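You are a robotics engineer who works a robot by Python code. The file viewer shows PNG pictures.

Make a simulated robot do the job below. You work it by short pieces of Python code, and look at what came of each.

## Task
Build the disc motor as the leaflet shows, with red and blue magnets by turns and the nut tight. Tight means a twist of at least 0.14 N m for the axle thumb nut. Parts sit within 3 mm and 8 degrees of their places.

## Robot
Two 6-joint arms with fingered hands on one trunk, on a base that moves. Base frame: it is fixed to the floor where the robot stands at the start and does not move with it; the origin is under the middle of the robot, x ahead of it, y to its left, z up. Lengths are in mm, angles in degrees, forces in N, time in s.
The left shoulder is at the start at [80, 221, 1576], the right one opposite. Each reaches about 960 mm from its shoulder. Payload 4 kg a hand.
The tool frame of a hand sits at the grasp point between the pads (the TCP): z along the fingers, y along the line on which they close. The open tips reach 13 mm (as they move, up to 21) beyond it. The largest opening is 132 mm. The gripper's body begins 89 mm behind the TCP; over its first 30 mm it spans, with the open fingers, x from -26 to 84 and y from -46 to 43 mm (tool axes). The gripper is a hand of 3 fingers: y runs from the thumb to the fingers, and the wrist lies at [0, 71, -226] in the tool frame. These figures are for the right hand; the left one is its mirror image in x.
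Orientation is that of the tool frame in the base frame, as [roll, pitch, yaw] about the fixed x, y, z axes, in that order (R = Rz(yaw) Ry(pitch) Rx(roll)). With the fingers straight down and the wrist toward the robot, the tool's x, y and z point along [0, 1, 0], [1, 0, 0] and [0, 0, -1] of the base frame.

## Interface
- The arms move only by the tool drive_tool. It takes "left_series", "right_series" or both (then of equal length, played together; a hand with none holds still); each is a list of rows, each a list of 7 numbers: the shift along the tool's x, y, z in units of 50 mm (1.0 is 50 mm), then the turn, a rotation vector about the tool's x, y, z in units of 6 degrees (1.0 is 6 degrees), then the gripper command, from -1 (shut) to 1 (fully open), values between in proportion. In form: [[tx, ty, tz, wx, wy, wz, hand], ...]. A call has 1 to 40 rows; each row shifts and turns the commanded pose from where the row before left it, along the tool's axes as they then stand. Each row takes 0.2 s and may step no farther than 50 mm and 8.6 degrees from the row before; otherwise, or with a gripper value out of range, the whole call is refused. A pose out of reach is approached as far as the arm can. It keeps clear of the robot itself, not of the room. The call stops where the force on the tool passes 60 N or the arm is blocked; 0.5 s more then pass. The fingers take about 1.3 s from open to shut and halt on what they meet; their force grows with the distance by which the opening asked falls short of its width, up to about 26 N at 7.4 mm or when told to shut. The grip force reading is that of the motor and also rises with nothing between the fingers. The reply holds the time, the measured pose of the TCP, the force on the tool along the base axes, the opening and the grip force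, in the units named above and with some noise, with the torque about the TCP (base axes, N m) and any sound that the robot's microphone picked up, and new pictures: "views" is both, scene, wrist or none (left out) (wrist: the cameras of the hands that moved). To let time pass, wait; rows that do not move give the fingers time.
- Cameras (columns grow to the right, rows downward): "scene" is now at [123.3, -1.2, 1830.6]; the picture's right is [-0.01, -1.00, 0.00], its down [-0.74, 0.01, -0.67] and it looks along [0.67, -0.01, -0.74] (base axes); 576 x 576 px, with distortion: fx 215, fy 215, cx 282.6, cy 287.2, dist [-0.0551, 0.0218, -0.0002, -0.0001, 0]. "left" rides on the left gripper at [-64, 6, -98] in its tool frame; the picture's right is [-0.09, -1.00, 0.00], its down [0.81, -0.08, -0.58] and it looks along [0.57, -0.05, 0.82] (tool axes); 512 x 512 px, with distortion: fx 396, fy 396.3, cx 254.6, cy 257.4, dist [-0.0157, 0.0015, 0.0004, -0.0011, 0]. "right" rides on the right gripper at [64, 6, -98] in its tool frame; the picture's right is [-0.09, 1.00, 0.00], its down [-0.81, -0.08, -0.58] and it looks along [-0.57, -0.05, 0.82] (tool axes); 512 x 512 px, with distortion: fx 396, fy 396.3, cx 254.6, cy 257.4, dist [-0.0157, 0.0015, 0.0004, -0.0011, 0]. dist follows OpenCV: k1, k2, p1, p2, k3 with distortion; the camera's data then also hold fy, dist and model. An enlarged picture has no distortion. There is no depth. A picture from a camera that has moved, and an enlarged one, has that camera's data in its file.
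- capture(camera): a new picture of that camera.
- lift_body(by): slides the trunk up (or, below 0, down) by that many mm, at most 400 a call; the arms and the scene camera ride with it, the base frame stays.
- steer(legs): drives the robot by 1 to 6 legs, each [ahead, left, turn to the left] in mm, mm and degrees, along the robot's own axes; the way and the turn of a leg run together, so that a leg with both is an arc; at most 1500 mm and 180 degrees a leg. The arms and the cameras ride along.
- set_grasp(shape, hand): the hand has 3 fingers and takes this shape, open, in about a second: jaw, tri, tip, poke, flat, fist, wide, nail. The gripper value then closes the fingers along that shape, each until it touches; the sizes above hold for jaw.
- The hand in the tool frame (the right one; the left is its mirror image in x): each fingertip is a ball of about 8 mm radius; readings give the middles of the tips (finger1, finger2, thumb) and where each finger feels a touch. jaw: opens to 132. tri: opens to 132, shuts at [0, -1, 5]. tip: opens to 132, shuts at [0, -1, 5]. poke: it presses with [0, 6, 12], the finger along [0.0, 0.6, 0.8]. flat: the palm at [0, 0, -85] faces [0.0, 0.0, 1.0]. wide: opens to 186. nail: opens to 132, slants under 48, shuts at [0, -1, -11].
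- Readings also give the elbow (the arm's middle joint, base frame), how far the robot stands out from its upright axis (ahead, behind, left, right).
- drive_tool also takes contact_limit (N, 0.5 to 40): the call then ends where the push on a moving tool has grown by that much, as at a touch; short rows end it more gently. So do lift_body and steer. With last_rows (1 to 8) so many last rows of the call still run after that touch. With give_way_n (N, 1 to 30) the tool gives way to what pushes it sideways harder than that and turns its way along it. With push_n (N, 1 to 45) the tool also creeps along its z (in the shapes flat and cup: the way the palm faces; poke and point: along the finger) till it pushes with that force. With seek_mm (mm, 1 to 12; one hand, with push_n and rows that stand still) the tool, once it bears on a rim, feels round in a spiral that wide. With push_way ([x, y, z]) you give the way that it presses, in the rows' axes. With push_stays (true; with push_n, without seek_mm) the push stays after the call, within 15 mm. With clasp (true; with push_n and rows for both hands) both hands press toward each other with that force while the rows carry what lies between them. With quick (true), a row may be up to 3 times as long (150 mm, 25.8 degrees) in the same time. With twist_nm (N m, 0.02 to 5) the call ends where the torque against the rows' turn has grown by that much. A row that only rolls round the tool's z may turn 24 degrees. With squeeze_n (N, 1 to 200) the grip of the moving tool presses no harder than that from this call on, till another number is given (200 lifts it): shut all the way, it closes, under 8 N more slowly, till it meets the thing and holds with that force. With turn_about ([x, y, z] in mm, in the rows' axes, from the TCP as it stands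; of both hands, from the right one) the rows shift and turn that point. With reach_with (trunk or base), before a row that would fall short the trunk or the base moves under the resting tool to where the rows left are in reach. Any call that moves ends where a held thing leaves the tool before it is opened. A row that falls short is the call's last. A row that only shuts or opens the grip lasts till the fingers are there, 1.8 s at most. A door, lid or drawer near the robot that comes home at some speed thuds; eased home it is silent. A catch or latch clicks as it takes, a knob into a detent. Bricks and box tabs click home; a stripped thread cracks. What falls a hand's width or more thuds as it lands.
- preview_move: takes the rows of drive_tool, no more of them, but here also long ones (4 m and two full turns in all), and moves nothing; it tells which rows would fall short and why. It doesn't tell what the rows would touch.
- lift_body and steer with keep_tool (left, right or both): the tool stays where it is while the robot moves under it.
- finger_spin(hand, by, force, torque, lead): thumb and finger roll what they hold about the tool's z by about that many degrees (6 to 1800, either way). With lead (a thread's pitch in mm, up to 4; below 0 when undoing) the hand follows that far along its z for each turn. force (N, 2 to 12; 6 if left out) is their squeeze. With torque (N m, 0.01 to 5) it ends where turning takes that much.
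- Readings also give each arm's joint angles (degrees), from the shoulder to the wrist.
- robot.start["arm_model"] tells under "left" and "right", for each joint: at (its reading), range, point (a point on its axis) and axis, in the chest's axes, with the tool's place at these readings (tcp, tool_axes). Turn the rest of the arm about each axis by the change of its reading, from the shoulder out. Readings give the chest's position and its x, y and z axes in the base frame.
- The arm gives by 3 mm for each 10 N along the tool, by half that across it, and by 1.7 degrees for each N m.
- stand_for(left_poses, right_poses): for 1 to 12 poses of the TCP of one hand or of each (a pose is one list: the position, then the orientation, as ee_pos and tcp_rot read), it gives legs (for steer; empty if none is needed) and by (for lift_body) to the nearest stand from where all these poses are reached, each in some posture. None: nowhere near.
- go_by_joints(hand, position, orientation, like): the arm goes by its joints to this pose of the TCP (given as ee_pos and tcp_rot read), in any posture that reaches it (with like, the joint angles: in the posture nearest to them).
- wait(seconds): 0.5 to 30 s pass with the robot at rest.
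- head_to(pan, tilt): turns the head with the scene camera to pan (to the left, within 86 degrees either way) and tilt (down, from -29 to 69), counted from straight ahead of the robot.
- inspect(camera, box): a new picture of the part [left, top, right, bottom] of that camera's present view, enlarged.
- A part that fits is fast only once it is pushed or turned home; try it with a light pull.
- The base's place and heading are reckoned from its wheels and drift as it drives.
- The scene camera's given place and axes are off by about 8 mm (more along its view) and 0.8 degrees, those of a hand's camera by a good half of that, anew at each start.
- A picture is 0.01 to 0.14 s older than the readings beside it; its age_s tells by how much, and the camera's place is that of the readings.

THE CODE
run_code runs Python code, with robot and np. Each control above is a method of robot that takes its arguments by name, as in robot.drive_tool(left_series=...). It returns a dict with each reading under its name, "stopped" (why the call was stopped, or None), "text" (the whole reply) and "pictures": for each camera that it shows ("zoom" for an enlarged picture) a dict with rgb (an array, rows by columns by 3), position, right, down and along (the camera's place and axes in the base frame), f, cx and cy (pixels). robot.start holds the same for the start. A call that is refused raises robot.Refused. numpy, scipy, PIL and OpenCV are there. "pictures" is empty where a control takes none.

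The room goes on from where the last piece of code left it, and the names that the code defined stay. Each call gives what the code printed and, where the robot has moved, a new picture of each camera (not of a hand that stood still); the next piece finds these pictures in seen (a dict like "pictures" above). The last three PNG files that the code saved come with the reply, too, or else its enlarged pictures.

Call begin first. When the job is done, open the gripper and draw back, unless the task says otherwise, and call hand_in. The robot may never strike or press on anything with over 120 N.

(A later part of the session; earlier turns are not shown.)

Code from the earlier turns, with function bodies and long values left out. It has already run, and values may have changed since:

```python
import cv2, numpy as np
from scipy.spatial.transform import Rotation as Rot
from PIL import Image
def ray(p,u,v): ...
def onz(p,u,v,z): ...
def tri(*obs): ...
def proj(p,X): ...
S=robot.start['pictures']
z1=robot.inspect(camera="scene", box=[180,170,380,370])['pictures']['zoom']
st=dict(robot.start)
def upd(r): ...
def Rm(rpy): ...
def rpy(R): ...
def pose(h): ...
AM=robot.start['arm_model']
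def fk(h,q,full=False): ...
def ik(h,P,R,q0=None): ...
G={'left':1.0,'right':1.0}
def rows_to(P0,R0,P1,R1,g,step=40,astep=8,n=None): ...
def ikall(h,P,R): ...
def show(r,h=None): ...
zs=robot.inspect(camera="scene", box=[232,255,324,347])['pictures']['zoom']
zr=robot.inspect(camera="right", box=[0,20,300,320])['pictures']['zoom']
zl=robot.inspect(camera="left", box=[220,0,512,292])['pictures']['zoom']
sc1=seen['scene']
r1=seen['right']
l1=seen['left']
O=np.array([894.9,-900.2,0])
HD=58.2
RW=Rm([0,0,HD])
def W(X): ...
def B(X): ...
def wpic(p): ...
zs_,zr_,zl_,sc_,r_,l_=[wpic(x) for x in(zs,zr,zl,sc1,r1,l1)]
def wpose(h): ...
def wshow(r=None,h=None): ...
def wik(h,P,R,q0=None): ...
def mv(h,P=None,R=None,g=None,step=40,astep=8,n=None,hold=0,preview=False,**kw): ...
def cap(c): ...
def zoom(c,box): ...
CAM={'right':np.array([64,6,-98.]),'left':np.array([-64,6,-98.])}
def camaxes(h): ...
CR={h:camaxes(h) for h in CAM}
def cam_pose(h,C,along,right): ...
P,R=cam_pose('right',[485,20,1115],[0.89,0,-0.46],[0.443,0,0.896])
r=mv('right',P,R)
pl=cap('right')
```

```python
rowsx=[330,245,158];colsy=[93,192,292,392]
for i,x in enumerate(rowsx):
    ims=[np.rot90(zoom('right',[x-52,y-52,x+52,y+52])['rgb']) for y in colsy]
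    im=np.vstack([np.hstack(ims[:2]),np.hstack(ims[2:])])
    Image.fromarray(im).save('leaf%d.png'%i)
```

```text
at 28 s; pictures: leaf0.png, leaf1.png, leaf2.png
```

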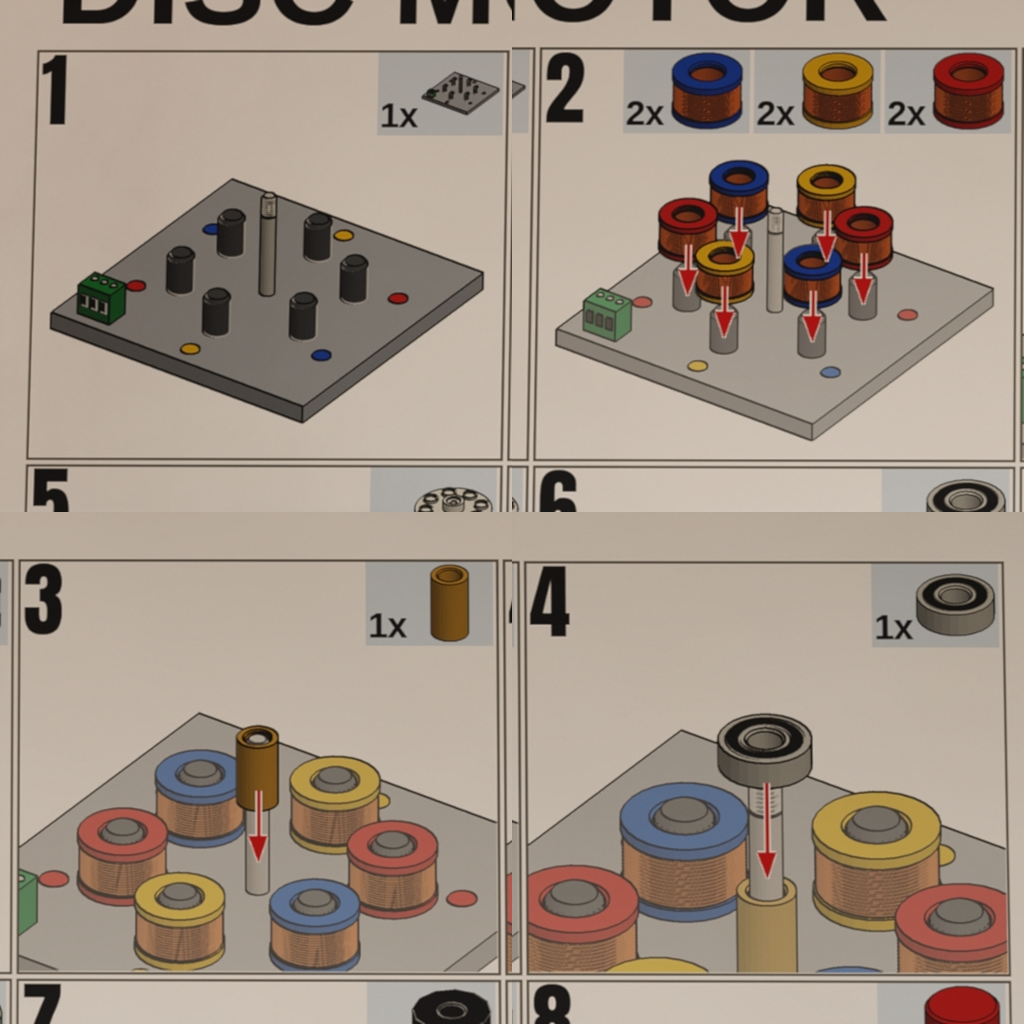

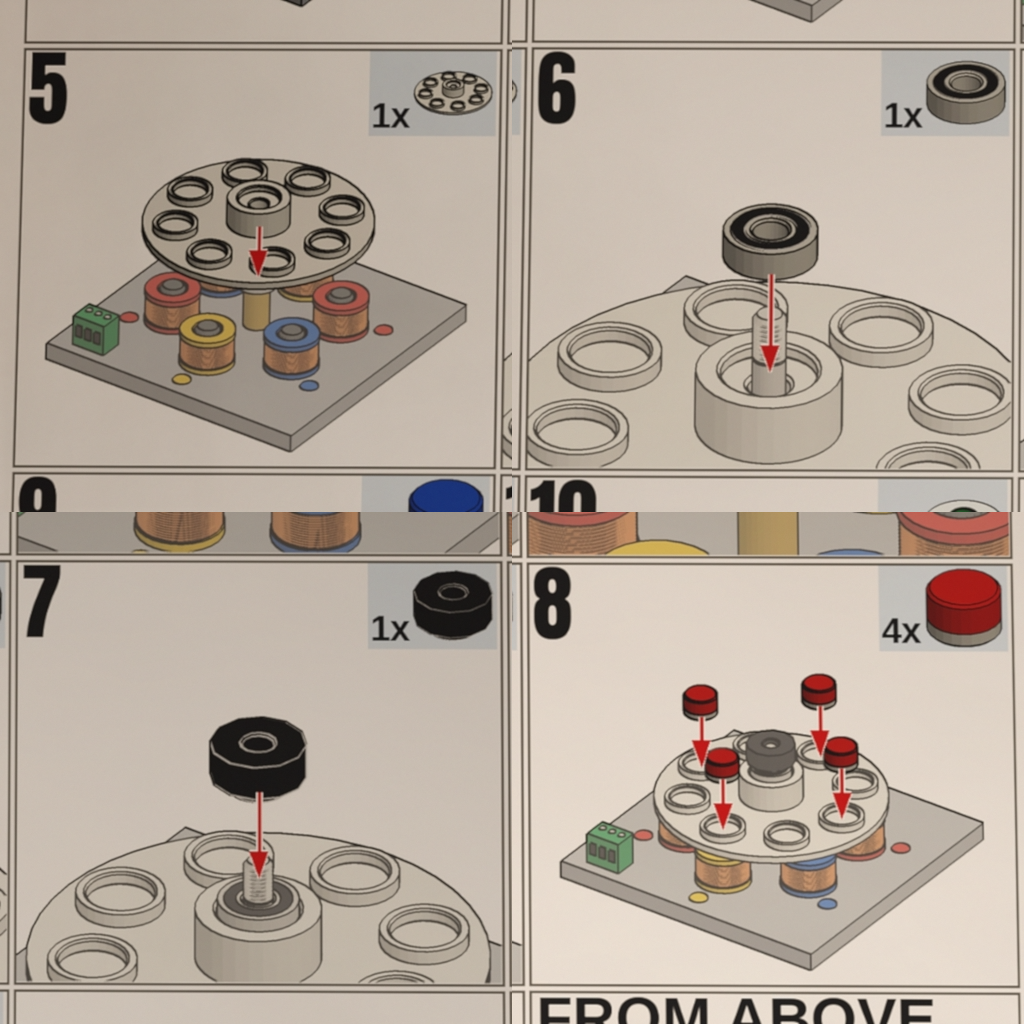

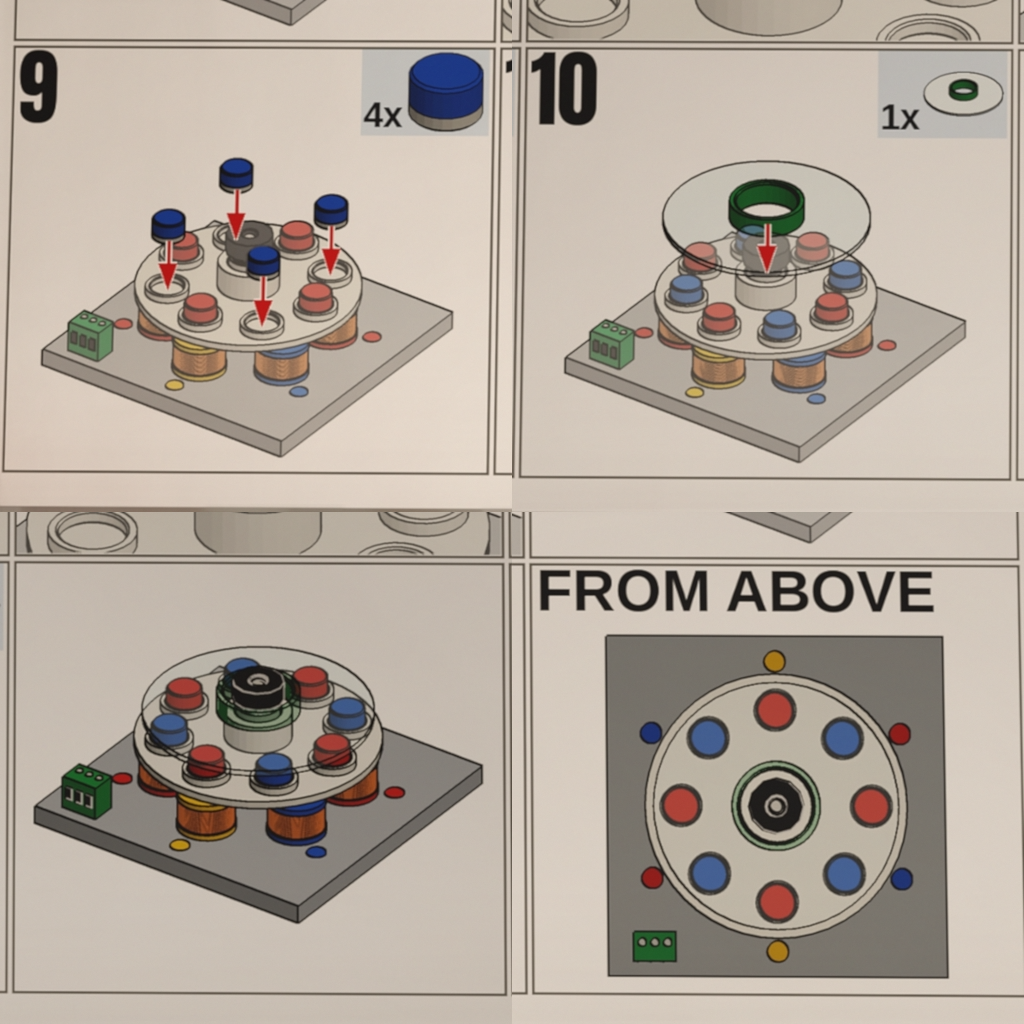

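```python
s0=wpic(S['scene']);z1_=wpic(z1)
print('shelfR',tri((s0,345,131),(sc_,493,198)))
print('shelfL',tri((s0,172,229),(sc_,92,201)))
print('benchFR',tri((z1_,548,126),(sc_,456,349)))
print('benchFL',tri((z1_,262,557),(sc_,128,354)))
print('benchBR',tri((z1_,384,84),(sc_,411,268)))
print('leafTL',tri((zs_,19,116),(pl,401,41),(l_,225,93),(z1_,283,206)))
print('leafTR',tri((zs_,531,111),(pl,401,447),(r_,279,8),(z1_,373,122)))
print('leafBL',tri((zs_,45,444),(pl,107,33),(z1_,338,315)))
print('leafBR',tri((zs_,518,438),(pl,104,453),(z1_,413,222)))
for q in[(246,225),(272,196),(297,244)]: print(onz(z1_,*q,805))
for q in[(277,283),(297,265),(335,318)]: print(onz(z1_,*q,795))
```

```text
shelfR (array([ 990. , -898.9, 1425.9]), [0.6, 0.6])
shelfL (array([ 979.1,  794.9, 1432.8]), [11.4, 11.4])
benchFR (array([ 598.2, -893.2,  820.4]), [2.8, 2.8])
benchFL (array([608. , 799.7, 794.1]), [17.9, 17.9])
benchBR (array([1200.7, -900.7,  818.1]), [2.5, 2.5])
leafTL (array([ 914.6,  243. , 1065. ]), [9.6, 4.8, 7.2, 16.4])
leafTR (array([ 915.9, -181.3, 1062.5]), [6.4, 3.3, 3.3, 11.7])
leafBL (array([763.7, 236.3, 811.8]), [14.1, 6.0, 20.1])
leafBR (array([ 762.2, -179.3,  811.3]), [8.5, 9.7, 16.7])
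[1169.5   42.1  805. ]
[1181.7 -110.4  805. ]
[1006.8   40.3  805. ]
[977.1 188.1 795. ]
[969.2 103.2 795. ]
[793.3 220.7 795. ]
at 28 s; pictures: none, as the robot has not moved
```

```python
for z in(150,200,250,300,350,400): print(z,onz(sc_,285,450,z),onz(sc_,243,520,z),onz(sc_,334,520,z))
r=mv('right',[620,-221,1200],Rm([120,0,90]));wshow(r)
zb=zoom('scene',[180,330,400,550])
zt=zoom('scene',[305,255,397,347])
for k in zt:
    if k!='rgb':print(k,zt[k])
```

```text
150 [238.3 -14.2 150. ] [-68.1 216.9 150. ] [ -70.2 -276.5  150. ]
200 [234.8 -13.8 200. ] [-62.4 210.5 200. ] [ -64.5 -268.2  200. ]
250 [231.3 -13.3 250. ] [-56.8 204.1 250. ] [ -58.9 -259.9  250. ]
300 [227.8 -12.8 300. ] [-51.2 197.7 300. ] [ -53.2 -251.6  300. ]
350 [224.3 -12.4 350. ] [-45.6 191.3 350. ] [ -47.5 -243.4  350. ]
400 [220.8 -11.9 400. ] [-40.  184.9 400. ] [ -41.8 -235.1  400. ]
stopped=None t=30.1
 left P [ 621.2  220.2 1201.9] rpy [120.    0.2  89.8] F [ 0.4 -0.2  0.4] M [0.04, 0.03, -0.05] w 131.9 gf 0.1 q [0, 6, 0, 120, 0, -105, 0]
 right P [ 621.1 -219.5 1200.1] rpy [119.9  -0.3  90. ] F [ 0.4 -0.2 -1. ] M [0.0, 0.0, -0.04] w 131.6 gf 0.1 q [0, 6, 0, 120, 0, -105, 0]
position [ 120.8    1.5 1830.2]
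right [-0. -1. -0.]
down [-0.7  0.  -0.7]
along [ 0.7 -0.  -0.7]
f 1316.5
cx -137.3
cy 201.5
age_s 0.028
at 30 s; pictures: scene, right, 040_zoom.png, 041_zoom.png
```

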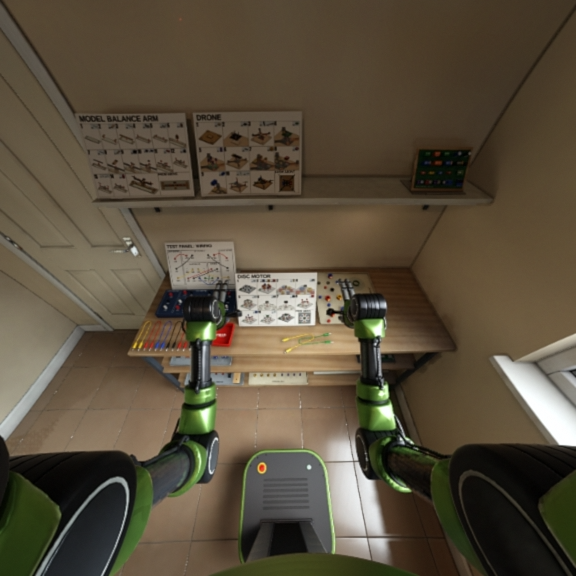

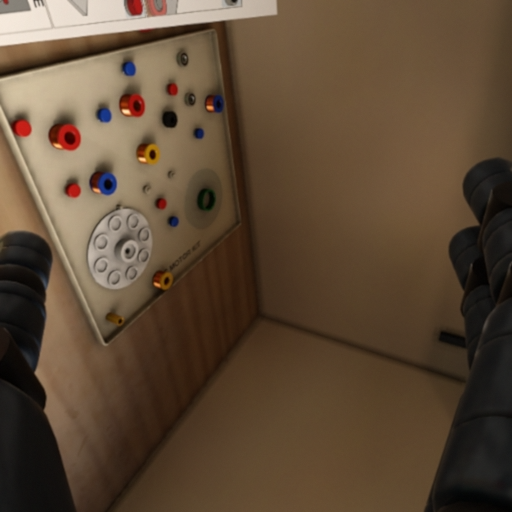

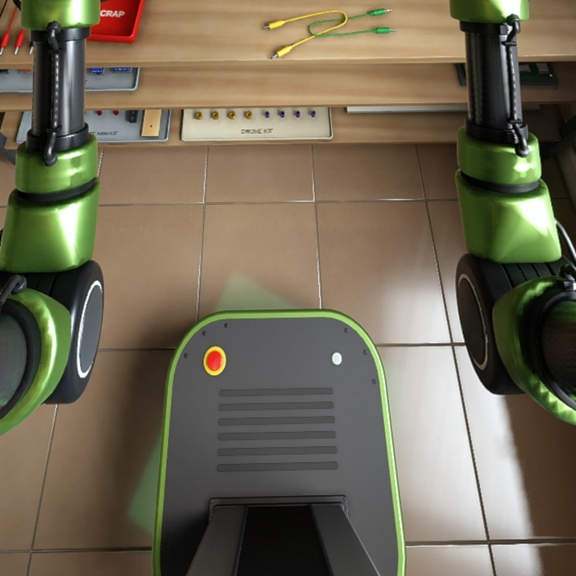

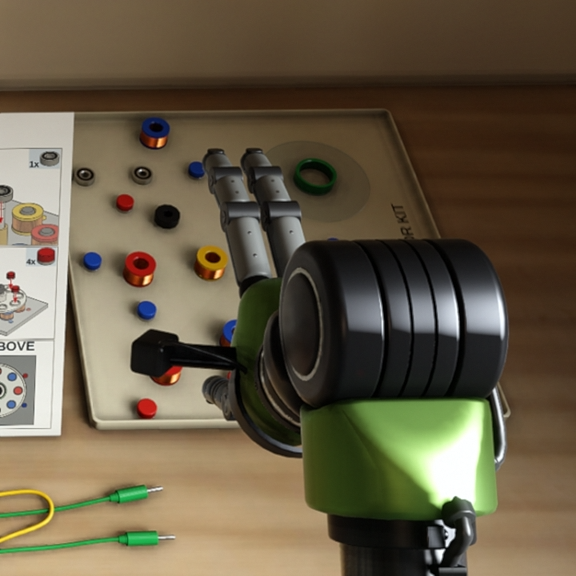

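```python
r=upd(robot.steer(legs=[[0,-300,0],[240,0,0]]));wshow(r);print(W([*r['robot x, y, heading'][:2],0]),r['robot x, y, heading'][2]-HD)
r=upd(robot.head_to(pan=0,tilt=55))
sc2=cap('scene')
z2=zoom('scene',[190,200,380,390])
```

```text
stopped=None t=34.3
 left P [ 856.1  -75.6 1200.1] rpy [120.    0.2  89.7] F [-0.4  0.  -0.3] M [0.03, 0.01, -0.01] w 131.9 gf 0.0 q [0, 6, 0, 120, 0, -105, 0]
 right P [ 854.2 -515.2 1198.9] rpy [119.9  -0.1  90. ] F [-0.  -0.7  0.1] M [0.01, -0.01, 0.03] w 131.6 gf 0.1 q [0, 6, 0, 119, 0, -105, 0]
[ 231.9 -295.7    0. ] -0.6000000000000014
at 35 s; pictures: scene, right, left, 046_zoom.png
```

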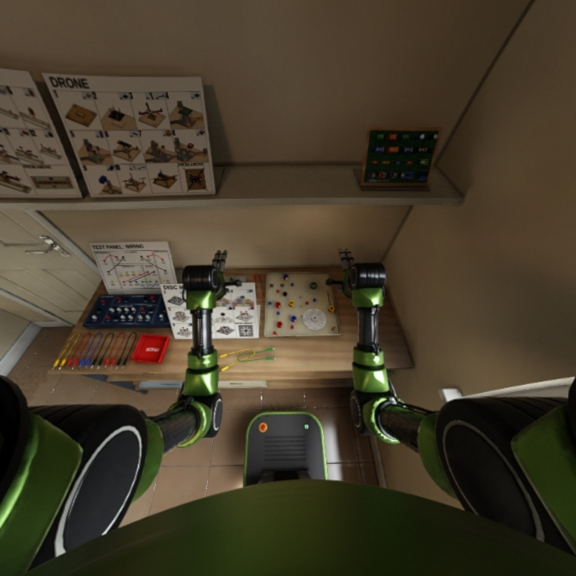

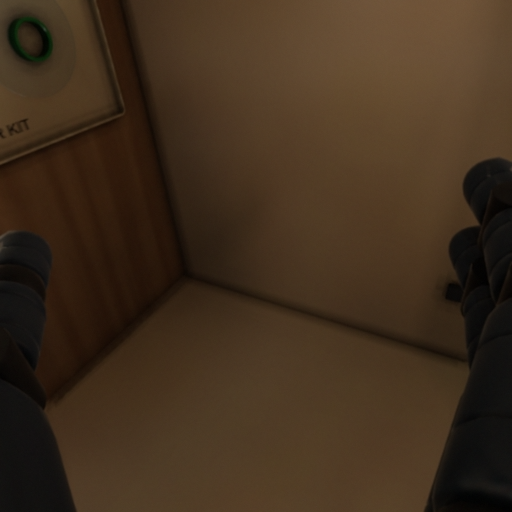

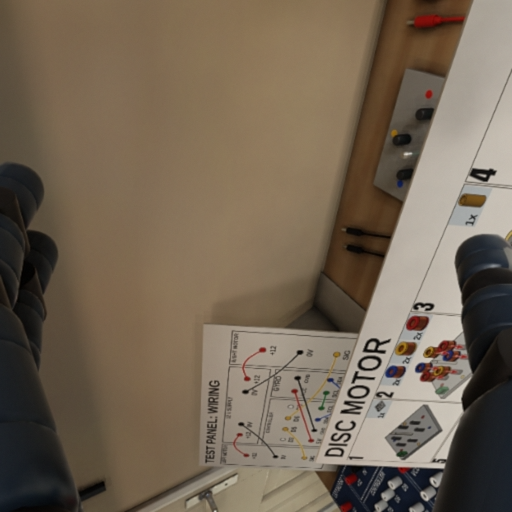

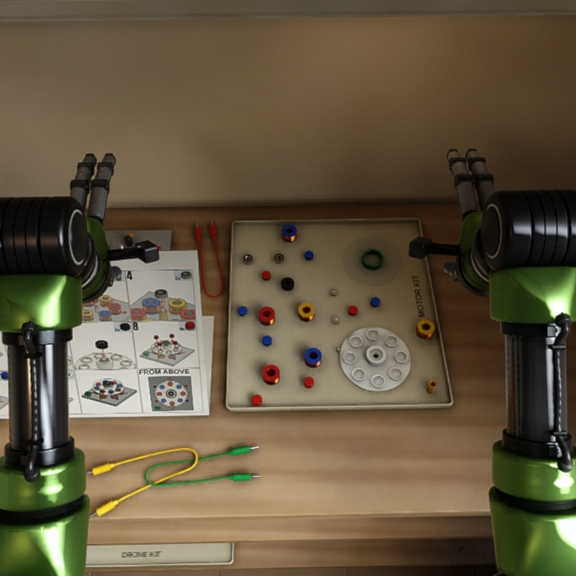

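```python
l2=wpic(seen['left'])
P,R=cam_pose('left',[900,-330,1160],[160,330,-350],[-0.75,0,-0.6])
q,e=wik('left',P,R);print(P,rpy(R),q,e)
print([W(x) for x in fk('left',q,True)[2]])
print([P+R@np.array(t) for t in st['left_fingertips']])
print(mv('left',[860,-266,1200],R,preview=True))
```

```text
[ 938.5 -256.6 1077.2] [149.8  -4.1  94.5] [ -19.3   39.4    0.    55.9    0.3 -106.    24.5] 8.31399174408104e-13
[array([ 310.6,  -72.1, 1681. ]), array([ 310.8,  -72.1, 1577.4]), array([ 378.3,  -96.1, 1490.7]), array([ 563.2, -161.9, 1312.3]), array([ 669.3, -199.6, 1284.9]), array([ 887.3, -277.3, 1307.1]), array([ 875.2, -273.3, 1238.3])]
[array([1006.6, -265.3, 1109.3]), array([1003.7, -241.4, 1110.1]), array([ 875.8, -258.2, 1035.8])]
left hand would fall short: row 2, 3, 4, 5 (row 2: joint 5 at its end (1 is at the shoulder); short by 25.0 mm and 4.0 degrees; no clear posture reaches the last pose from here; it does with the tool turned by [27.0, -14.0, -2.0] degrees about the base axes; with reach_with the robot looks for a place from which the rows are in reach)
left fingertips at the last pose, as now bent (base frame): [[1618.0, -258.0, 1232.0], [1597.0, -247.0, 1233.0], [1543.0, -365.0, 1158.0]]
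at 35 s; pictures: scene
```

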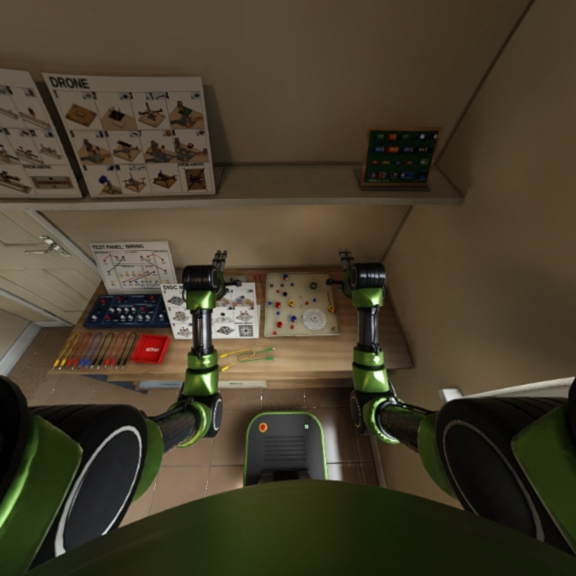

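```python
r=mv('right',[800,-600,1200])
r=mv('left',[860,-275,1200]);r=mv('left',P+[0,-10,0],R);wshow(r)
l3=cap('left')
```

```text
stopped=None t=40.3
 left P [ 937.9 -268.6 1074.8] rpy [149.8  -4.   94.8] F [ 0.  -0.2 -0.1] M [0.01, 0.01, 0.0] w 131.9 gf 0.1 q [-20, 39, 0, 58, 1, -107, 26]
 right P [ 801.5 -601.6 1198.7] rpy [120.   -0.2  89.9] F [ 0.5 -0.2  1.3] M [0.02, -0.03, 0.01] w 131.6 gf 0.1 q [14, 0, 0, 126, 5, -107, -12]
at 40 s; pictures: scene, right, left
```

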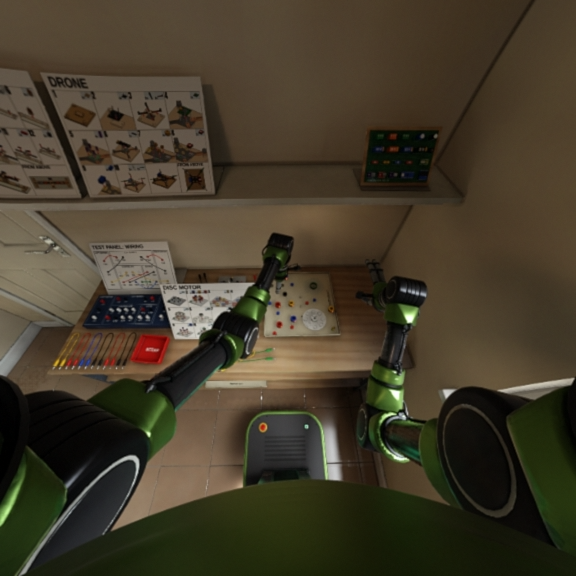

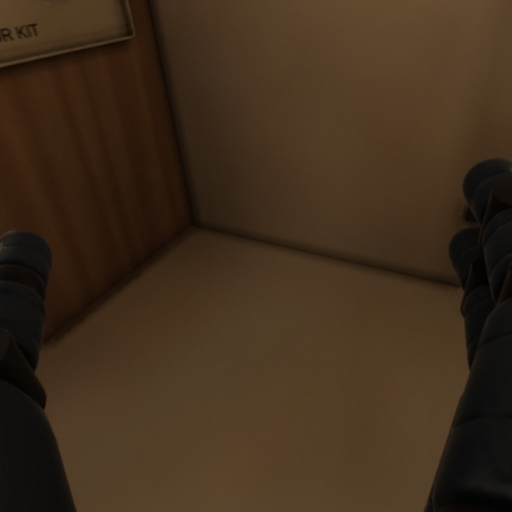

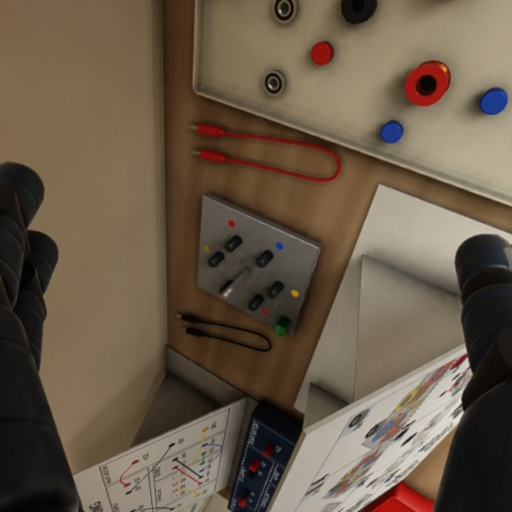

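```python
zp=zoom('left',[175,180,340,345])
print(tri((l3,203,195),(l2,406,68)),tri((l3,198,285),(l2,375,184)))
print(tri((l3,231,223),(l2,429,94)))
print(tri((l3,273,81),(z2,247,258)),tri((l3,392,130),(z2,242,311)),tri((l3,493,100),(z2,267,341)))
for q in[(203,195),(198,285),(320,243),(293,333)]: print(onz(l3,*q,820))
for q in[(379,184),(295,405),(194,93),(512,205),(165,20),(167,345)]: print(onz(l3,*q,810))
```

```text
(array([1139.7,  -73.4,  813.5]), [1.6, 1.6]) (array([1138.6,   83.6,  813.7]), [0.1, 0.1])
(array([1094.7,  -53.2,  814.8]), [1.2, 1.2])
(array([1064.1, -231.3,  812.8]), [3.0, 3.0]) (array([ 947.5, -223.3,  808.8]), [4.1, 4.1]) (array([ 886. , -268.1,  806.1]), [5.2, 5.2])
[1133.3  -79.6  820. ]
[1134.1   75.7  820. ]
[978.6 -86.  820. ]
[978.   68.8 820. ]
[ 943.7 -169.3  810. ]
[942.8 237.2 810. ]
[1158.4 -191.7  810. ]
[ 838.1 -193.8  810. ]
[1196.5 -252.8  810. ]
[1205.   289.6  810. ]
at 40 s; pictures: 055_zoom.png
```

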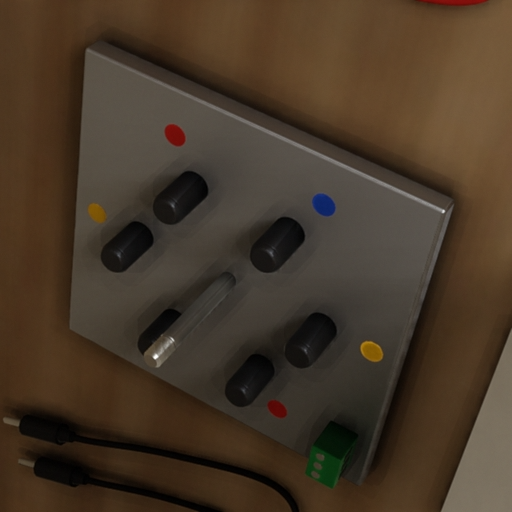

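```python
def rot(a,t):
    a=np.array(a,float);a/=np.linalg.norm(a);K=np.array([[0,-a[2],a[1]],[a[2],0,-a[0]],[-a[1],a[0],0]])
    return np.eye(3)+np.sin(t)*K+(1-np.cos(t))*K@K
ML=AM['left'];pt=np.array(ML['point']);ax=np.array(ML['axis']);at=np.array(ML['at'])
L1v=pt[3]-pt[1];L2v=pt[5]-pt[3];L1=np.linalg.norm(L1v);L2=np.linalg.norm(L2v)
a1=np.arctan2(L1v[2],L1v[0]);a2=np.arctan2(L2v[2],L2v[0])
TA=np.array(ML['tool_axes']).T;TA=Rot.from_matrix(TA).as_matrix()
WT=TA.T@(pt[5]-np.array(ML['tcp']));P7T=TA.T@(pt[6]-np.array(ML['tcp']));A7T=TA.T@ax[6]
print(L1,L2,WT,P7T,A7T*100)
def aik(h,P,R,stand):
    # stand: x,y,heading,chest z in W ; returns list of (q(left convention), elbow, wrist, forearm axis)
    x,y,hd,cz=stand;Rz=rot([0,0,1],np.radians(hd));c=np.array([x,y,cz])+Rz@[5,0,0]
    s=1 if h=='left' else -1
    Pc=Rz.T@(P-c);Rc=Rz.T@R
    if s<0:
        M=np.diag([1,-1,1.]);Pc=M@Pc;Rc=M@Rc@np.diag([-1,1,1.])
    w=Pc+Rc@WT;d=w-pt[1];q1=np.arctan2(d[1],d[0]);rr=np.hypot(d[0],d[1]);D=np.hypot(rr,d[2])
    cb=(D*D-L1*L1-L2*L2)/(2*L1*L2)
    if abs(cb)>1: return []
    b=np.arccos(cb);q4=np.degrees(b-(a2-a1))+at[3]
    u=np.arctan2(d[2],rr)-np.arctan2(L2*np.sin(b),L1+L2*np.cos(b));q2=np.degrees(u-a1)+at[1]
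    if not(4<q4<146 and -66<q2<124 and abs(np.degrees(q1))<106): return []
    R1=rot([0,0,1],q1);el=pt[1]+R1@np.array([L1*np.cos(u),0,L1*np.sin(u)])
    R3=R1@rot([0,-1,0],np.radians(q2-at[1]+q4-at[3]))
    Rw=R3.T@Rc@TA.T@rot([0,-1,0],np.radians(at[5]))   # = rot(a5,q5) rot(a6,q6) rot(a5,q7)
    e1=ax[4]/np.linalg.norm(ax[4]);e2=np.array([0,-1,0.]);E=np.stack([e1,e2,np.cross(e1,e2)],1)
    e=Rot.from_matrix(E.T@Rw@E).as_euler('XYX',degrees=True)
    out=[];wr=lambda a:(a+180)%360-180
    T=(lambda v:c+Rz@(v*np.array([1,s,1])))
    for q5,q6,q7 in(e,(wr(e[0]+180),-e[1],wr(e[2]+180))):
        if abs(q5)<163 and abs(q6)<114 and abs(q7)<171:
            out.append((np.array([np.degrees(q1),q2,0,q4,q5,q6,q7]),T(pt[1]),T(el),T(w),Rz@((R3@e1)*np.array([1,s,1]))))
    return out
def stand_now():
    x,y,hd=st['robot x, y, heading'];p=W([x,y,0]);return (p[0],p[1],hd-HD,st['chest position'][2])
for h in('left','right'):
    print([o[0] for o in aik(h,*wpose(h),stand_now())],st[h+'_joint angles'])
```

```text
376.87033579203336 344.0862973150777 [   0.    70.6 -225.7] [   0.    25.7 -172. ] [  0.   64.3 -76.6]
[array([ -19.8,   39.4,    0. ,   55.6,    0.6, -105.8,   25.6])] [-20.4, 38.7, 0.0, 57.5, 0.6, -106.6, 25.9]
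[array([  13.7,    0.8,    0. ,  125. ,    5.2, -106.6,  -11.8])] [14.5, 0.2, 0.0, 126.5, 5.3, -107.0, -12.2]
at 40 s; pictures: none, as the robot has not moved
```

```python
def seg(a,b,r,n=8): return np.c_[np.linspace(a,b,n),np.full(n,r)]
def body(h,P,R,sol,op=30):
    q,sh,el,w,fa=sol;T=lambda v:P+R@np.array(v,float);cx=64 if h=='right' else -64
    return np.vstack([seg(sh,el,65),seg(el,w-fa*230,60,4),seg(w-fa*230,w,42,12),seg(w,w,60,1),seg(w,T(P7T),48,3),seg(T(P7T),T([0,0,-120]),48,3),
        seg(T([cx,6,-105]),T([cx,6,-125]),24,2),seg(T([0,35,-95]),T([0,op+25,-45]),28,3),seg(T([0,-35,-95]),T([0,-op-25,-45]),16,3),
        seg(T([0,op+25,-45]),T([0,op,-15]),20,3),seg(T([0,-op-25,-45]),T([0,-op,-15]),10,3)])
LA=np.array([762,806.]);LB=np.array([912,1066.]);Lu=(LB-LA)/np.linalg.norm(LB-LA);Ll=np.linalg.norm(LB-LA)
def clear(Bd,table=True):
    p=Bd[:,:3];r=Bd[:,3];d=p[:,[0,2]]-LA;t=np.clip(d@Lu,0,Ll);dxz=np.linalg.norm(d-t[:,None]*Lu,axis=1)
    dy=np.maximum(0,np.maximum(-182-p[:,1],p[:,1]-245));c={'leaf':(np.hypot(dxz,dy)-r).min()}
    c['wall']=(1198-p[:,0]-r).min();c['side']=(p[:,1]+890-r).min()
    c['shelf']=(np.hypot(np.maximum(0,975-p[:,0]),np.maximum(0,1395-p[:,2]))-r).min()
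    if table:c['bench']=(np.hypot(np.maximum(0,595-p[:,0]),np.maximum(0,p[:,2]-805))-r).min()
    return c
import itertools,time
def toolR(tilt,az,spin):
    # z tilted from straight down by tilt toward azimuth az; spin=0: y points along az/up
    return Rm([0,0,az])@Rm([0,-tilt,0])@Rm([180,0,90])@Rm([0,0,spin])
t0=time.time();res=[]
for h in('left','right'):
  for sy in(-550,-450,-300,-150,0,150):
    for hd in(0,25,50):
      for cz in(1576,1480,1380,1280,1180):
        for tilt,az in[(0,0),(20,0),(20,45),(20,90),(40,20),(40,50),(40,80),(60,50),(60,80)]:
          for spin in((90,-90,0,180,45,135,-45,-135) if tilt<30 else (90,-90)):
            R=toolR(tilt,az,spin);P=np.array([1060,0,858.])
            for s in aik(h,P,R,(325,sy,hd,cz)):
                c=clear(body(h,P,R,s));res.append((min(c['leaf'],c['wall'],c['shelf']),h,sy,hd,cz,tilt,az,spin,s[0],c))
res.sort(key=lambda x:-x[0]);print(time.time()-t0,len(res))
for tl in(0,20,40,60):
    for x in[x for x in res if x[5]==tl][:6]: print(round(x[0]),x[1:9],{k:round(v) for k,v in x[9].items()})
```

```text
4.169770956039429 3284
2 ('right', -450, 50, 1280, 0, 0, 180, array([ -0.1,  65.6,   0. ,  17.5, 145.3,  60.1,  61.5])) {'leaf': 3, 'wall': 2, 'side': 294, 'shelf': 220, 'bench': 48}
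2 ('right', -450, 50, 1280, 0, 0, 180, array([  -0.1,   65.6,    0. ,   17.5,  -34.7,  -60.1, -118.5])) {'leaf': 3, 'wall': 2, 'side': 294, 'shelf': 220, 'bench': 48}
-19 ('right', -300, 50, 1480, 0, 0, 180, array([  9.4,  39.3,   0. ,  34.4, 145.1,  47. ,  58.7])) {'leaf': 19, 'wall': -19, 'side': 444, 'shelf': 201, 'bench': 48}
-19 ('right', -300, 50, 1480, 0, 0, 180, array([   9.4,   39.3,    0. ,   34.4,  -34.9,  -47. , -121.3])) {'leaf': 19, 'wall': -19, 'side': 444, 'shelf': 201, 'bench': 48}
-19 ('right', -300, 25, 1280, 0, 0, 180, array([-18.1,  59. ,   0. ,  30.9, 150.2,  62.1,  50.6])) {'leaf': -6, 'wall': -19, 'side': 358, 'shelf': 239, 'bench': 48}
-19 ('right', -300, 25, 1280, 0, 0, 180, array([ -18.1,   59. ,    0. ,   30.9,  -29.8,  -62.1, -129.4])) {'leaf': -6, 'wall': -19, 'side': 358, 'shelf': 239, 'bench': 48}
-2 ('right', -450, 50, 1380, 20, 0, 90, array([   3.5,   47.3,    0. ,   34.4, -157.9,   42.2,  -62. ])) {'leaf': -2, 'wall': -2, 'side': 294, 'shelf': 234, 'bench': 47}
-2 ('right', -450, 50, 1380, 20, 0, 90, array([  3.5,  47.3,   0. ,  34.4,  22.1, -42.2, 118. ])) {'leaf': -2, 'wall': -2, 'side': 294, 'shelf': 234, 'bench': 47}
-5 ('right', -300, 50, 1380, 20, 0, -90, array([  4.1,  45.1,   0. ,  38.7, 139.5, 101.7, 141.2])) {'leaf': -5, 'wall': -4, 'side': 444, 'shelf': 239, 'bench': 47}
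-5 ('right', -300, 50, 1380, 20, 0, -90, array([   4.1,   45.1,    0. ,   38.7,  -40.5, -101.7,  -38.8])) {'leaf': -5, 'wall': -4, 'side': 444, 'shelf': 239, 'bench': 47}
-9 ('right', -300, 0, 1180, 20, 45, 180, array([-37.1,  62.7,   0. ,  33.8,  11.3, -37.5, 167. ])) {'leaf': -9, 'wall': -3, 'side': 304, 'shelf': 262, 'bench': 37}
-9 ('right', -300, 25, 1380, 20, 45, 180, array([-12.9,  36.5,   0. ,  50.1,  13.3, -27.7, 164.7])) {'leaf': -9, 'wall': -2, 'side': 358, 'shelf': 279, 'bench': 37}
4 ('right', -550, 50, 1280, 40, 80, -90, array([  0. ,  49.8,   0. ,  39.9, 152.1,  41.6,  87.8])) {'leaf': 4, 'wall': 25, 'side': 194, 'shelf': 291, 'bench': 44}
4 ('right', -550, 50, 1280, 40, 80, -90, array([  0. ,  49.8,   0. ,  39.9, -27.9, -41.6, -92.2])) {'leaf': 4, 'wall': 25, 'side': 194, 'shelf': 291, 'bench': 44}
4 ('right', -550, 50, 1180, 40, 80, -90, array([  0. ,  50.6,   0. ,  55.2, 158.1,  56.2,  78.9])) {'leaf': 4, 'wall': 31, 'side': 194, 'shelf': 241, 'bench': 44}
4 ('right', -550, 50, 1180, 40, 80, -90, array([   0. ,   50.6,    0. ,   55.2,  -21.9,  -56.2, -101.1])) {'leaf': 4, 'wall': 31, 'side': 194, 'shelf': 241, 'bench': 44}
4 ('right', -450, 25, 1180, 40, 80, -90, array([-20.6,  57.2,   0. ,  42.3, 160.4,  48.8,  76.7])) {'leaf': 4, 'wall': 14, 'side': 208, 'shelf': 265, 'bench': 44}
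4 ('right', -450, 25, 1180, 40, 80, -90, array([ -20.6,   57.2,    0. ,   42.3,  -19.6,  -48.8, -103.3])) {'leaf': 4, 'wall': 14, 'side': 208, 'shelf': 265, 'bench': 44}
26 ('right', -550, 50, 1280, 60, 80, -90, array([  2.4,  39.7,   0. ,  48.6, 152.5,  24. ,  99.6])) {'leaf': 26, 'wall': 27, 'side': 194, 'shelf': 353, 'bench': 26}
26 ('right', -550, 50, 1280, 60, 80, -90, array([  2.4,  39.7,   0. ,  48.6, -27.5, -24. , -80.4])) {'leaf': 26, 'wall': 27, 'side': 194, 'shelf': 353, 'bench': 26}
26 ('right', -550, 50, 1180, 60, 80, -90, array([  2.4,  39.9,   0. ,  65. , 162.8,  39.4,  87.7])) {'leaf': 26, 'wall': 32, 'side': 194, 'shelf': 304, 'bench': 26}
26 ('right', -550, 50, 1180, 60, 80, -90, array([  2.4,  39.9,   0. ,  65. , -17.2, -39.4, -92.3])) {'leaf': 26, 'wall': 32, 'side': 194, 'shelf': 304, 'bench': 26}
21 ('right', -450, 50, 1180, 60, 80, -90, array([   9.5,   28.3,    0. ,   85. ,   -5.8,  -46.3, -104.6])) {'leaf': 26, 'wall': 21, 'side': 294, 'shelf': 272, 'bench': -1}
16 ('right', -450, 25, 1180, 60, 80, -90, array([-18.1,  45.7,   0. ,  54.4, -12.1, -33.6, -97.5])) {'leaf': 26, 'wall': 16, 'side': 208, 'shelf': 323, 'bench': 26}
at 40 s; pictures: none, as the robot has not moved
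```

```python
R=Rm([120,0,90])
r=mv('left',[835,-270,1085],R,g=-1)
r=mv('left',[845,-150,1076],R,hold=3);wshow(r,'left')
a=zoom('scene',[150,250,280,380])
n=np.array([0.866,0,-0.5])
r=mv('left',np.array([845,-150,1076])+58*n,R,step=3,contact_limit=3);wshow(r,'left')
print(r['text'][:300])
b=zoom('scene',[150,250,280,380])
```

```text
stopped=None t=43.7
 left P [ 848.6 -154.2 1076.5] rpy [120.    0.2  89.9] F [ 0.2 -0.3  0.8] M [0.05, 0.02, -0.01] w 43.0 gf 0.1 q [-12, 0, 0, 105, -4, -85, 12]
stopped=None t=48.2
 left P [ 890.4 -149.4 1048.2] rpy [119.9   0.1  90. ] F [-1.6  0.1  1.2] M [0.02, 0.01, 0.03] w 0.0 gf 26.6 q [-10, 6, 0, 93, -3, -79, 10]
clock: 48.2
left_ee_pos: [1491.1, -222.2, 1048.2]
left_tcp_rot: [119.9, 0.1, 148.2]
left_ft_force: [-0.9, -1.3, 1.2]
left_moment: [0.0, 0.02, 0.03]
left_grip_width: 0.0
left_finger_force: 26.6
left_shape: jaw
left_fingertips: [[-12.1, 2.3, 4.0], [12.3, 2.3, 3.9], [-0.4, -0.7, 0.6]]
left_joint angles
at 48 s; pictures: scene, left, 058_zoom.png, 060_zoom.png
```

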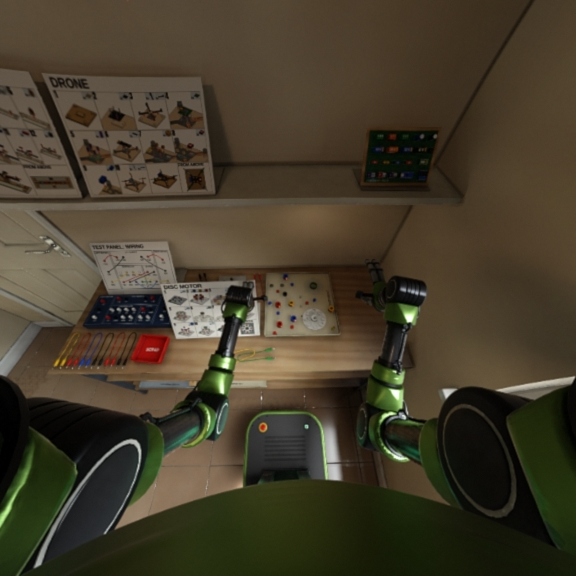

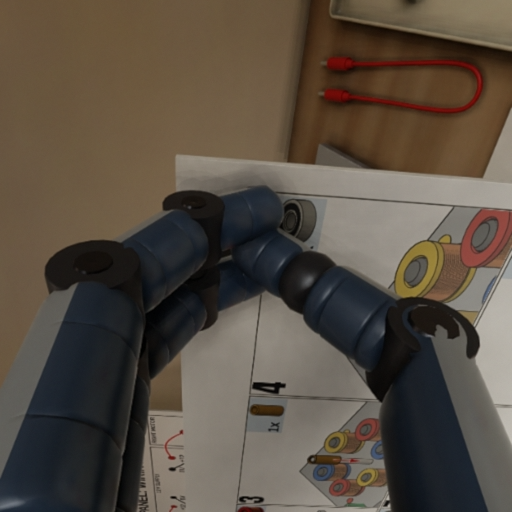

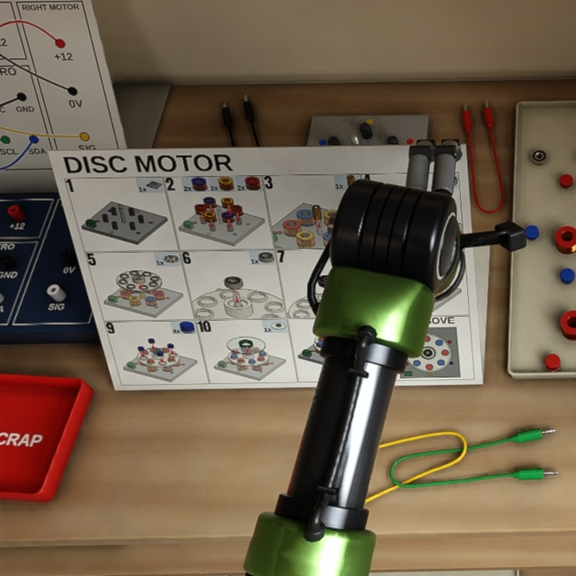

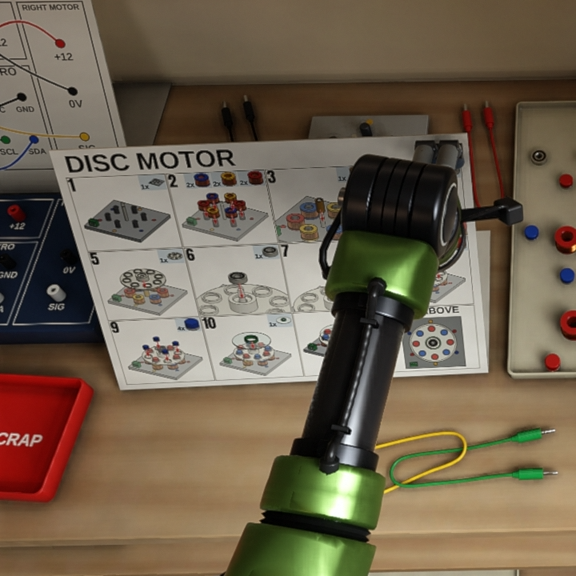

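```python
r=mv('left',[800,-150,1130],R)
for sh in('tri','nail','tip'):
    r=upd(robot.set_grasp(shape=sh,hand='left'))
    for g in(1,0,-0.4,-0.7,-0.85,-1):
        r=mv('left',g=g,n=1,hold=3)
        print(sh,g,r['left_grip_width'],r['left_fingertips'],r['left_finger_force'])
        if g==-0.7: globals()['im_'+sh]=cap('left')['rgb']
Image.fromarray(np.hstack([im_tri,im_nail,im_tip])).save('a.png')
for cz in(1450,1350,1280):
  for P in([1060,0,830],[1100,0,830],[900,0,830],[1130,-320,820],[800,-570,820],[800,-260,815]):
    ok=[yaw for yaw in range(-180,180,15) if any(s[0][5]<0 for s in aik('right',np.array(P,float),Rm([180,0,yaw]),(325,-50,0,cz)))]
    print(cz,P,ok)
```

```text
tri 1 132.2 [[-11.7, 73.7, 6.1], [11.8, 72.9, 5.6], [-0.7, -74.6, 3.7]] 0.0
tri 0 64.9 [[-12.0, 39.9, 5.2], [12.2, 39.7, 4.8], [-0.3, -42.5, 3.7]] 0.0
tri -0.4 39.8 [[-12.1, 28.2, 5.1], [12.2, 28.0, 5.7], [0.6, -28.5, 4.3]] 0.0
tri -0.7 19.2 [[-11.9, 17.7, 5.3], [11.7, 18.3, 5.5], [0.3, -18.5, 4.3]] 0.0
tri -0.85 10.4 [[-11.8, 12.7, 5.2], [12.5, 12.9, 4.7], [-0.3, -13.6, 3.5]] 0.0
tri -1 0.0 [[-11.9, 1.1, 4.1], [11.3, 1.2, 3.1], [0.4, 0.0, 1.4]] 26.3
nail 1 131.9 [[-11.9, 74.0, 4.8], [12.3, 74.6, 5.1], [0.2, -75.5, 3.8]] 0.1
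nail 0 66.1 [[-11.6, 40.7, 1.6], [13.0, 41.6, 0.9], [0.2, -42.5, -0.6]] 0.2
nail -0.4 38.9 [[-11.1, 27.8, -10.2], [12.8, 27.3, -11.8], [-0.2, -29.2, -12.2]] 0.0
nail -0.7 21.1 [[-11.9, 18.0, -10.8], [11.6, 17.9, -10.9], [-0.2, -19.5, -11.5]] 0.0
nail -0.85 9.5 [[-12.0, 12.8, -11.4], [11.9, 13.0, -11.9], [-0.2, -14.0, -11.4]] 0.0
nail -1 0.3 [[-11.9, 1.4, -11.6], [11.7, 2.5, -12.0], [0.2, -2.2, -15.1]] 25.6
tip 1 131.7 [[-11.7, 73.4, 5.0], [11.7, 74.4, 4.7], [0.2, -76.0, 4.0]] 0.0
tip 0 65.2 [[-11.5, 40.6, 4.6], [12.2, 41.1, 4.9], [0.2, -41.3, 3.3]] 0.1
tip -0.4 38.3 [[-11.6, 27.1, 4.5], [12.9, 27.2, 4.8], [0.1, -28.1, 3.4]] 0.0
tip -0.7 21.0 [[-12.5, 17.9, 4.9], [12.5, 16.4, 5.6], [0.0, -19.3, 3.5]] 0.0
tip -0.85 8.4 [[-12.9, 11.9, 4.5], [11.6, 12.2, 5.2], [0.3, -14.0, 4.1]] 0.0
tip -1 0.0 [[-12.3, 1.3, 2.7], [12.0, 0.9, 3.3], [0.2, -0.8, 1.0]] 25.9
1450 [1060, 0, 830] []
1450 [1100, 0, 830] []
1450 [900, 0, 830] [-180, -165, -150, -135, -120, -105, -90, -75, -45, -30, -15, 0, 15, 30, 45]
1450 [1130, -320, 820] []
1450 [800, -570, 820] [-180, -165, -150, -135, -120, -105, -90, -75, -60, -45, -30, -15, 0, 15, 90, 105, 120, 135, 150, 165]
1450 [800, -260, 815] [-180, -165, -150, -135, -120, -105, -75, -60, -45, -30, -15, 0, 15, 30, 150, 165]
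1350 [1060, 0, 830] [-105, -90, -75, -60, -45, -30]
1350 [1100, 0, 830] []
1350 [900, 0, 830] [-180, -165, -150, -135, -120, -105, -90, -75, -45, -30, -15, 0, 15, 30, 45]
1350 [1130, -320, 820] []
1350 [800, -570, 820] [-180, -165, -150, -135, -105, -90, -75, -60, -45, -30, 135, 150, 165]
1350 [800, -260, 815] [-180, -165, -150, -135, -120, -105, -75, -60, -45, -30, -15, 0]
1280 [1060, 0, 830] [-120, -105, -90, -75, -60, -45, -30, -15]
1280 [1100, 0, 830] [-90, -75, -60, -45]
1280 [900, 0, 830] [-150, -135, -120, -105, -90, -75, -45, -30, -15, 0, 15, 30]
1280 [1130, -320, 820] [-135, -120, -105, -75, -60]
1280 [800, -570, 820] [-180, -165, -150, -105, -90, -75, -60, -45, 150, 165]
1280 [800, -260, 815] [-165, -150, -135, -120, -105, -75, -60, -45, -30, -15]
at 79 s; pictures: scene, left, a.png
```

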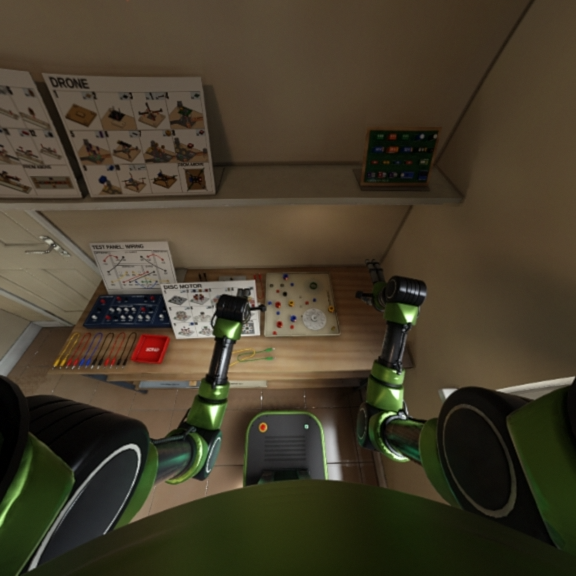

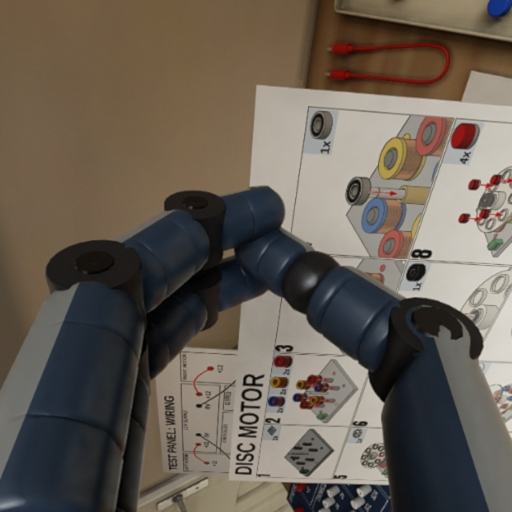

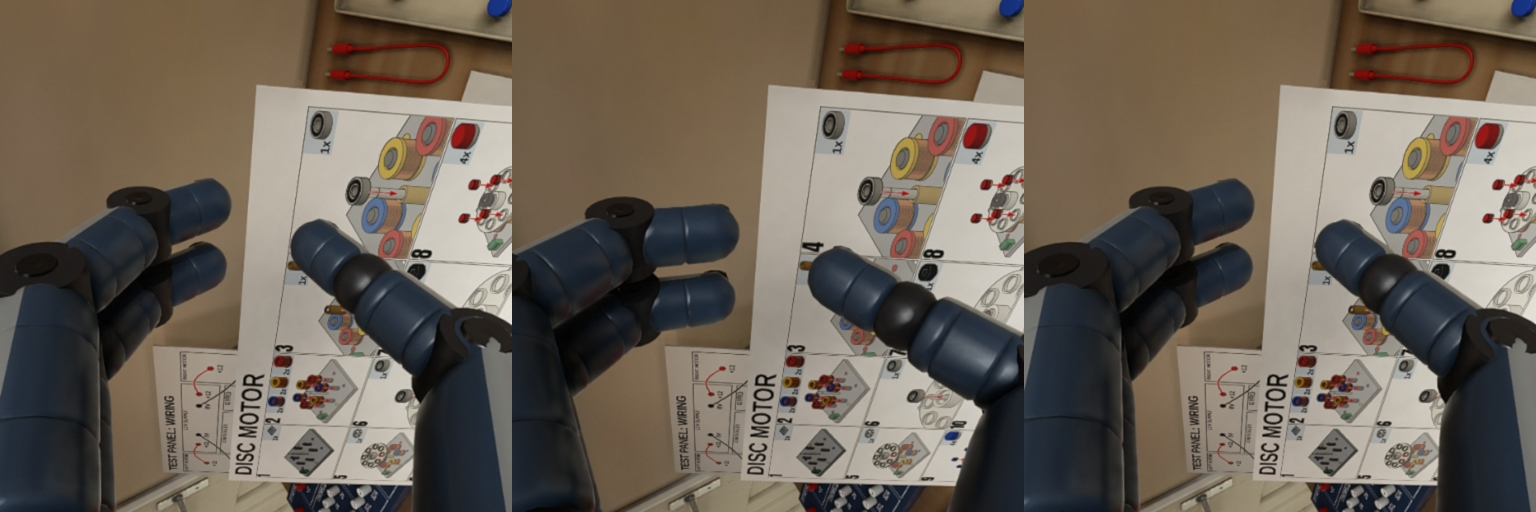

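```python
r=upd(robot.set_grasp(shape='jaw',hand='left'));G['left']=1
r=mv('left',[760,-100,1200],Rm([120,0,90]))
rr=cap('right')
print('corner',onz(rr,193,225,803),onz(rr,44,350,803),'tray BR',onz(rr,134,37,812),onz(rr,0,67,812))
sc3=cap('scene');z3=zoom('scene',[255,255,425,425])
zt=zoom('scene',[258,262,346,350])
for q in[(226,411),(453,406),(421,218),(232,221)]:print(onz(z2,*q,810))
```

```text
corner [1198.8 -900.7  803. ] [ 869.5 -908.   803. ] tray BR [1153.8 -582.4  812. ] [ 962.7 -582.1  812. ]
[ 751.3 -205.7  810. ]
[ 758.  -584.3  810. ]
[1160.8 -583.8  810. ]
[1155.1 -200.3  810. ]
at 82 s; pictures: scene, left, 092_zoom.png, 093_zoom.png
```

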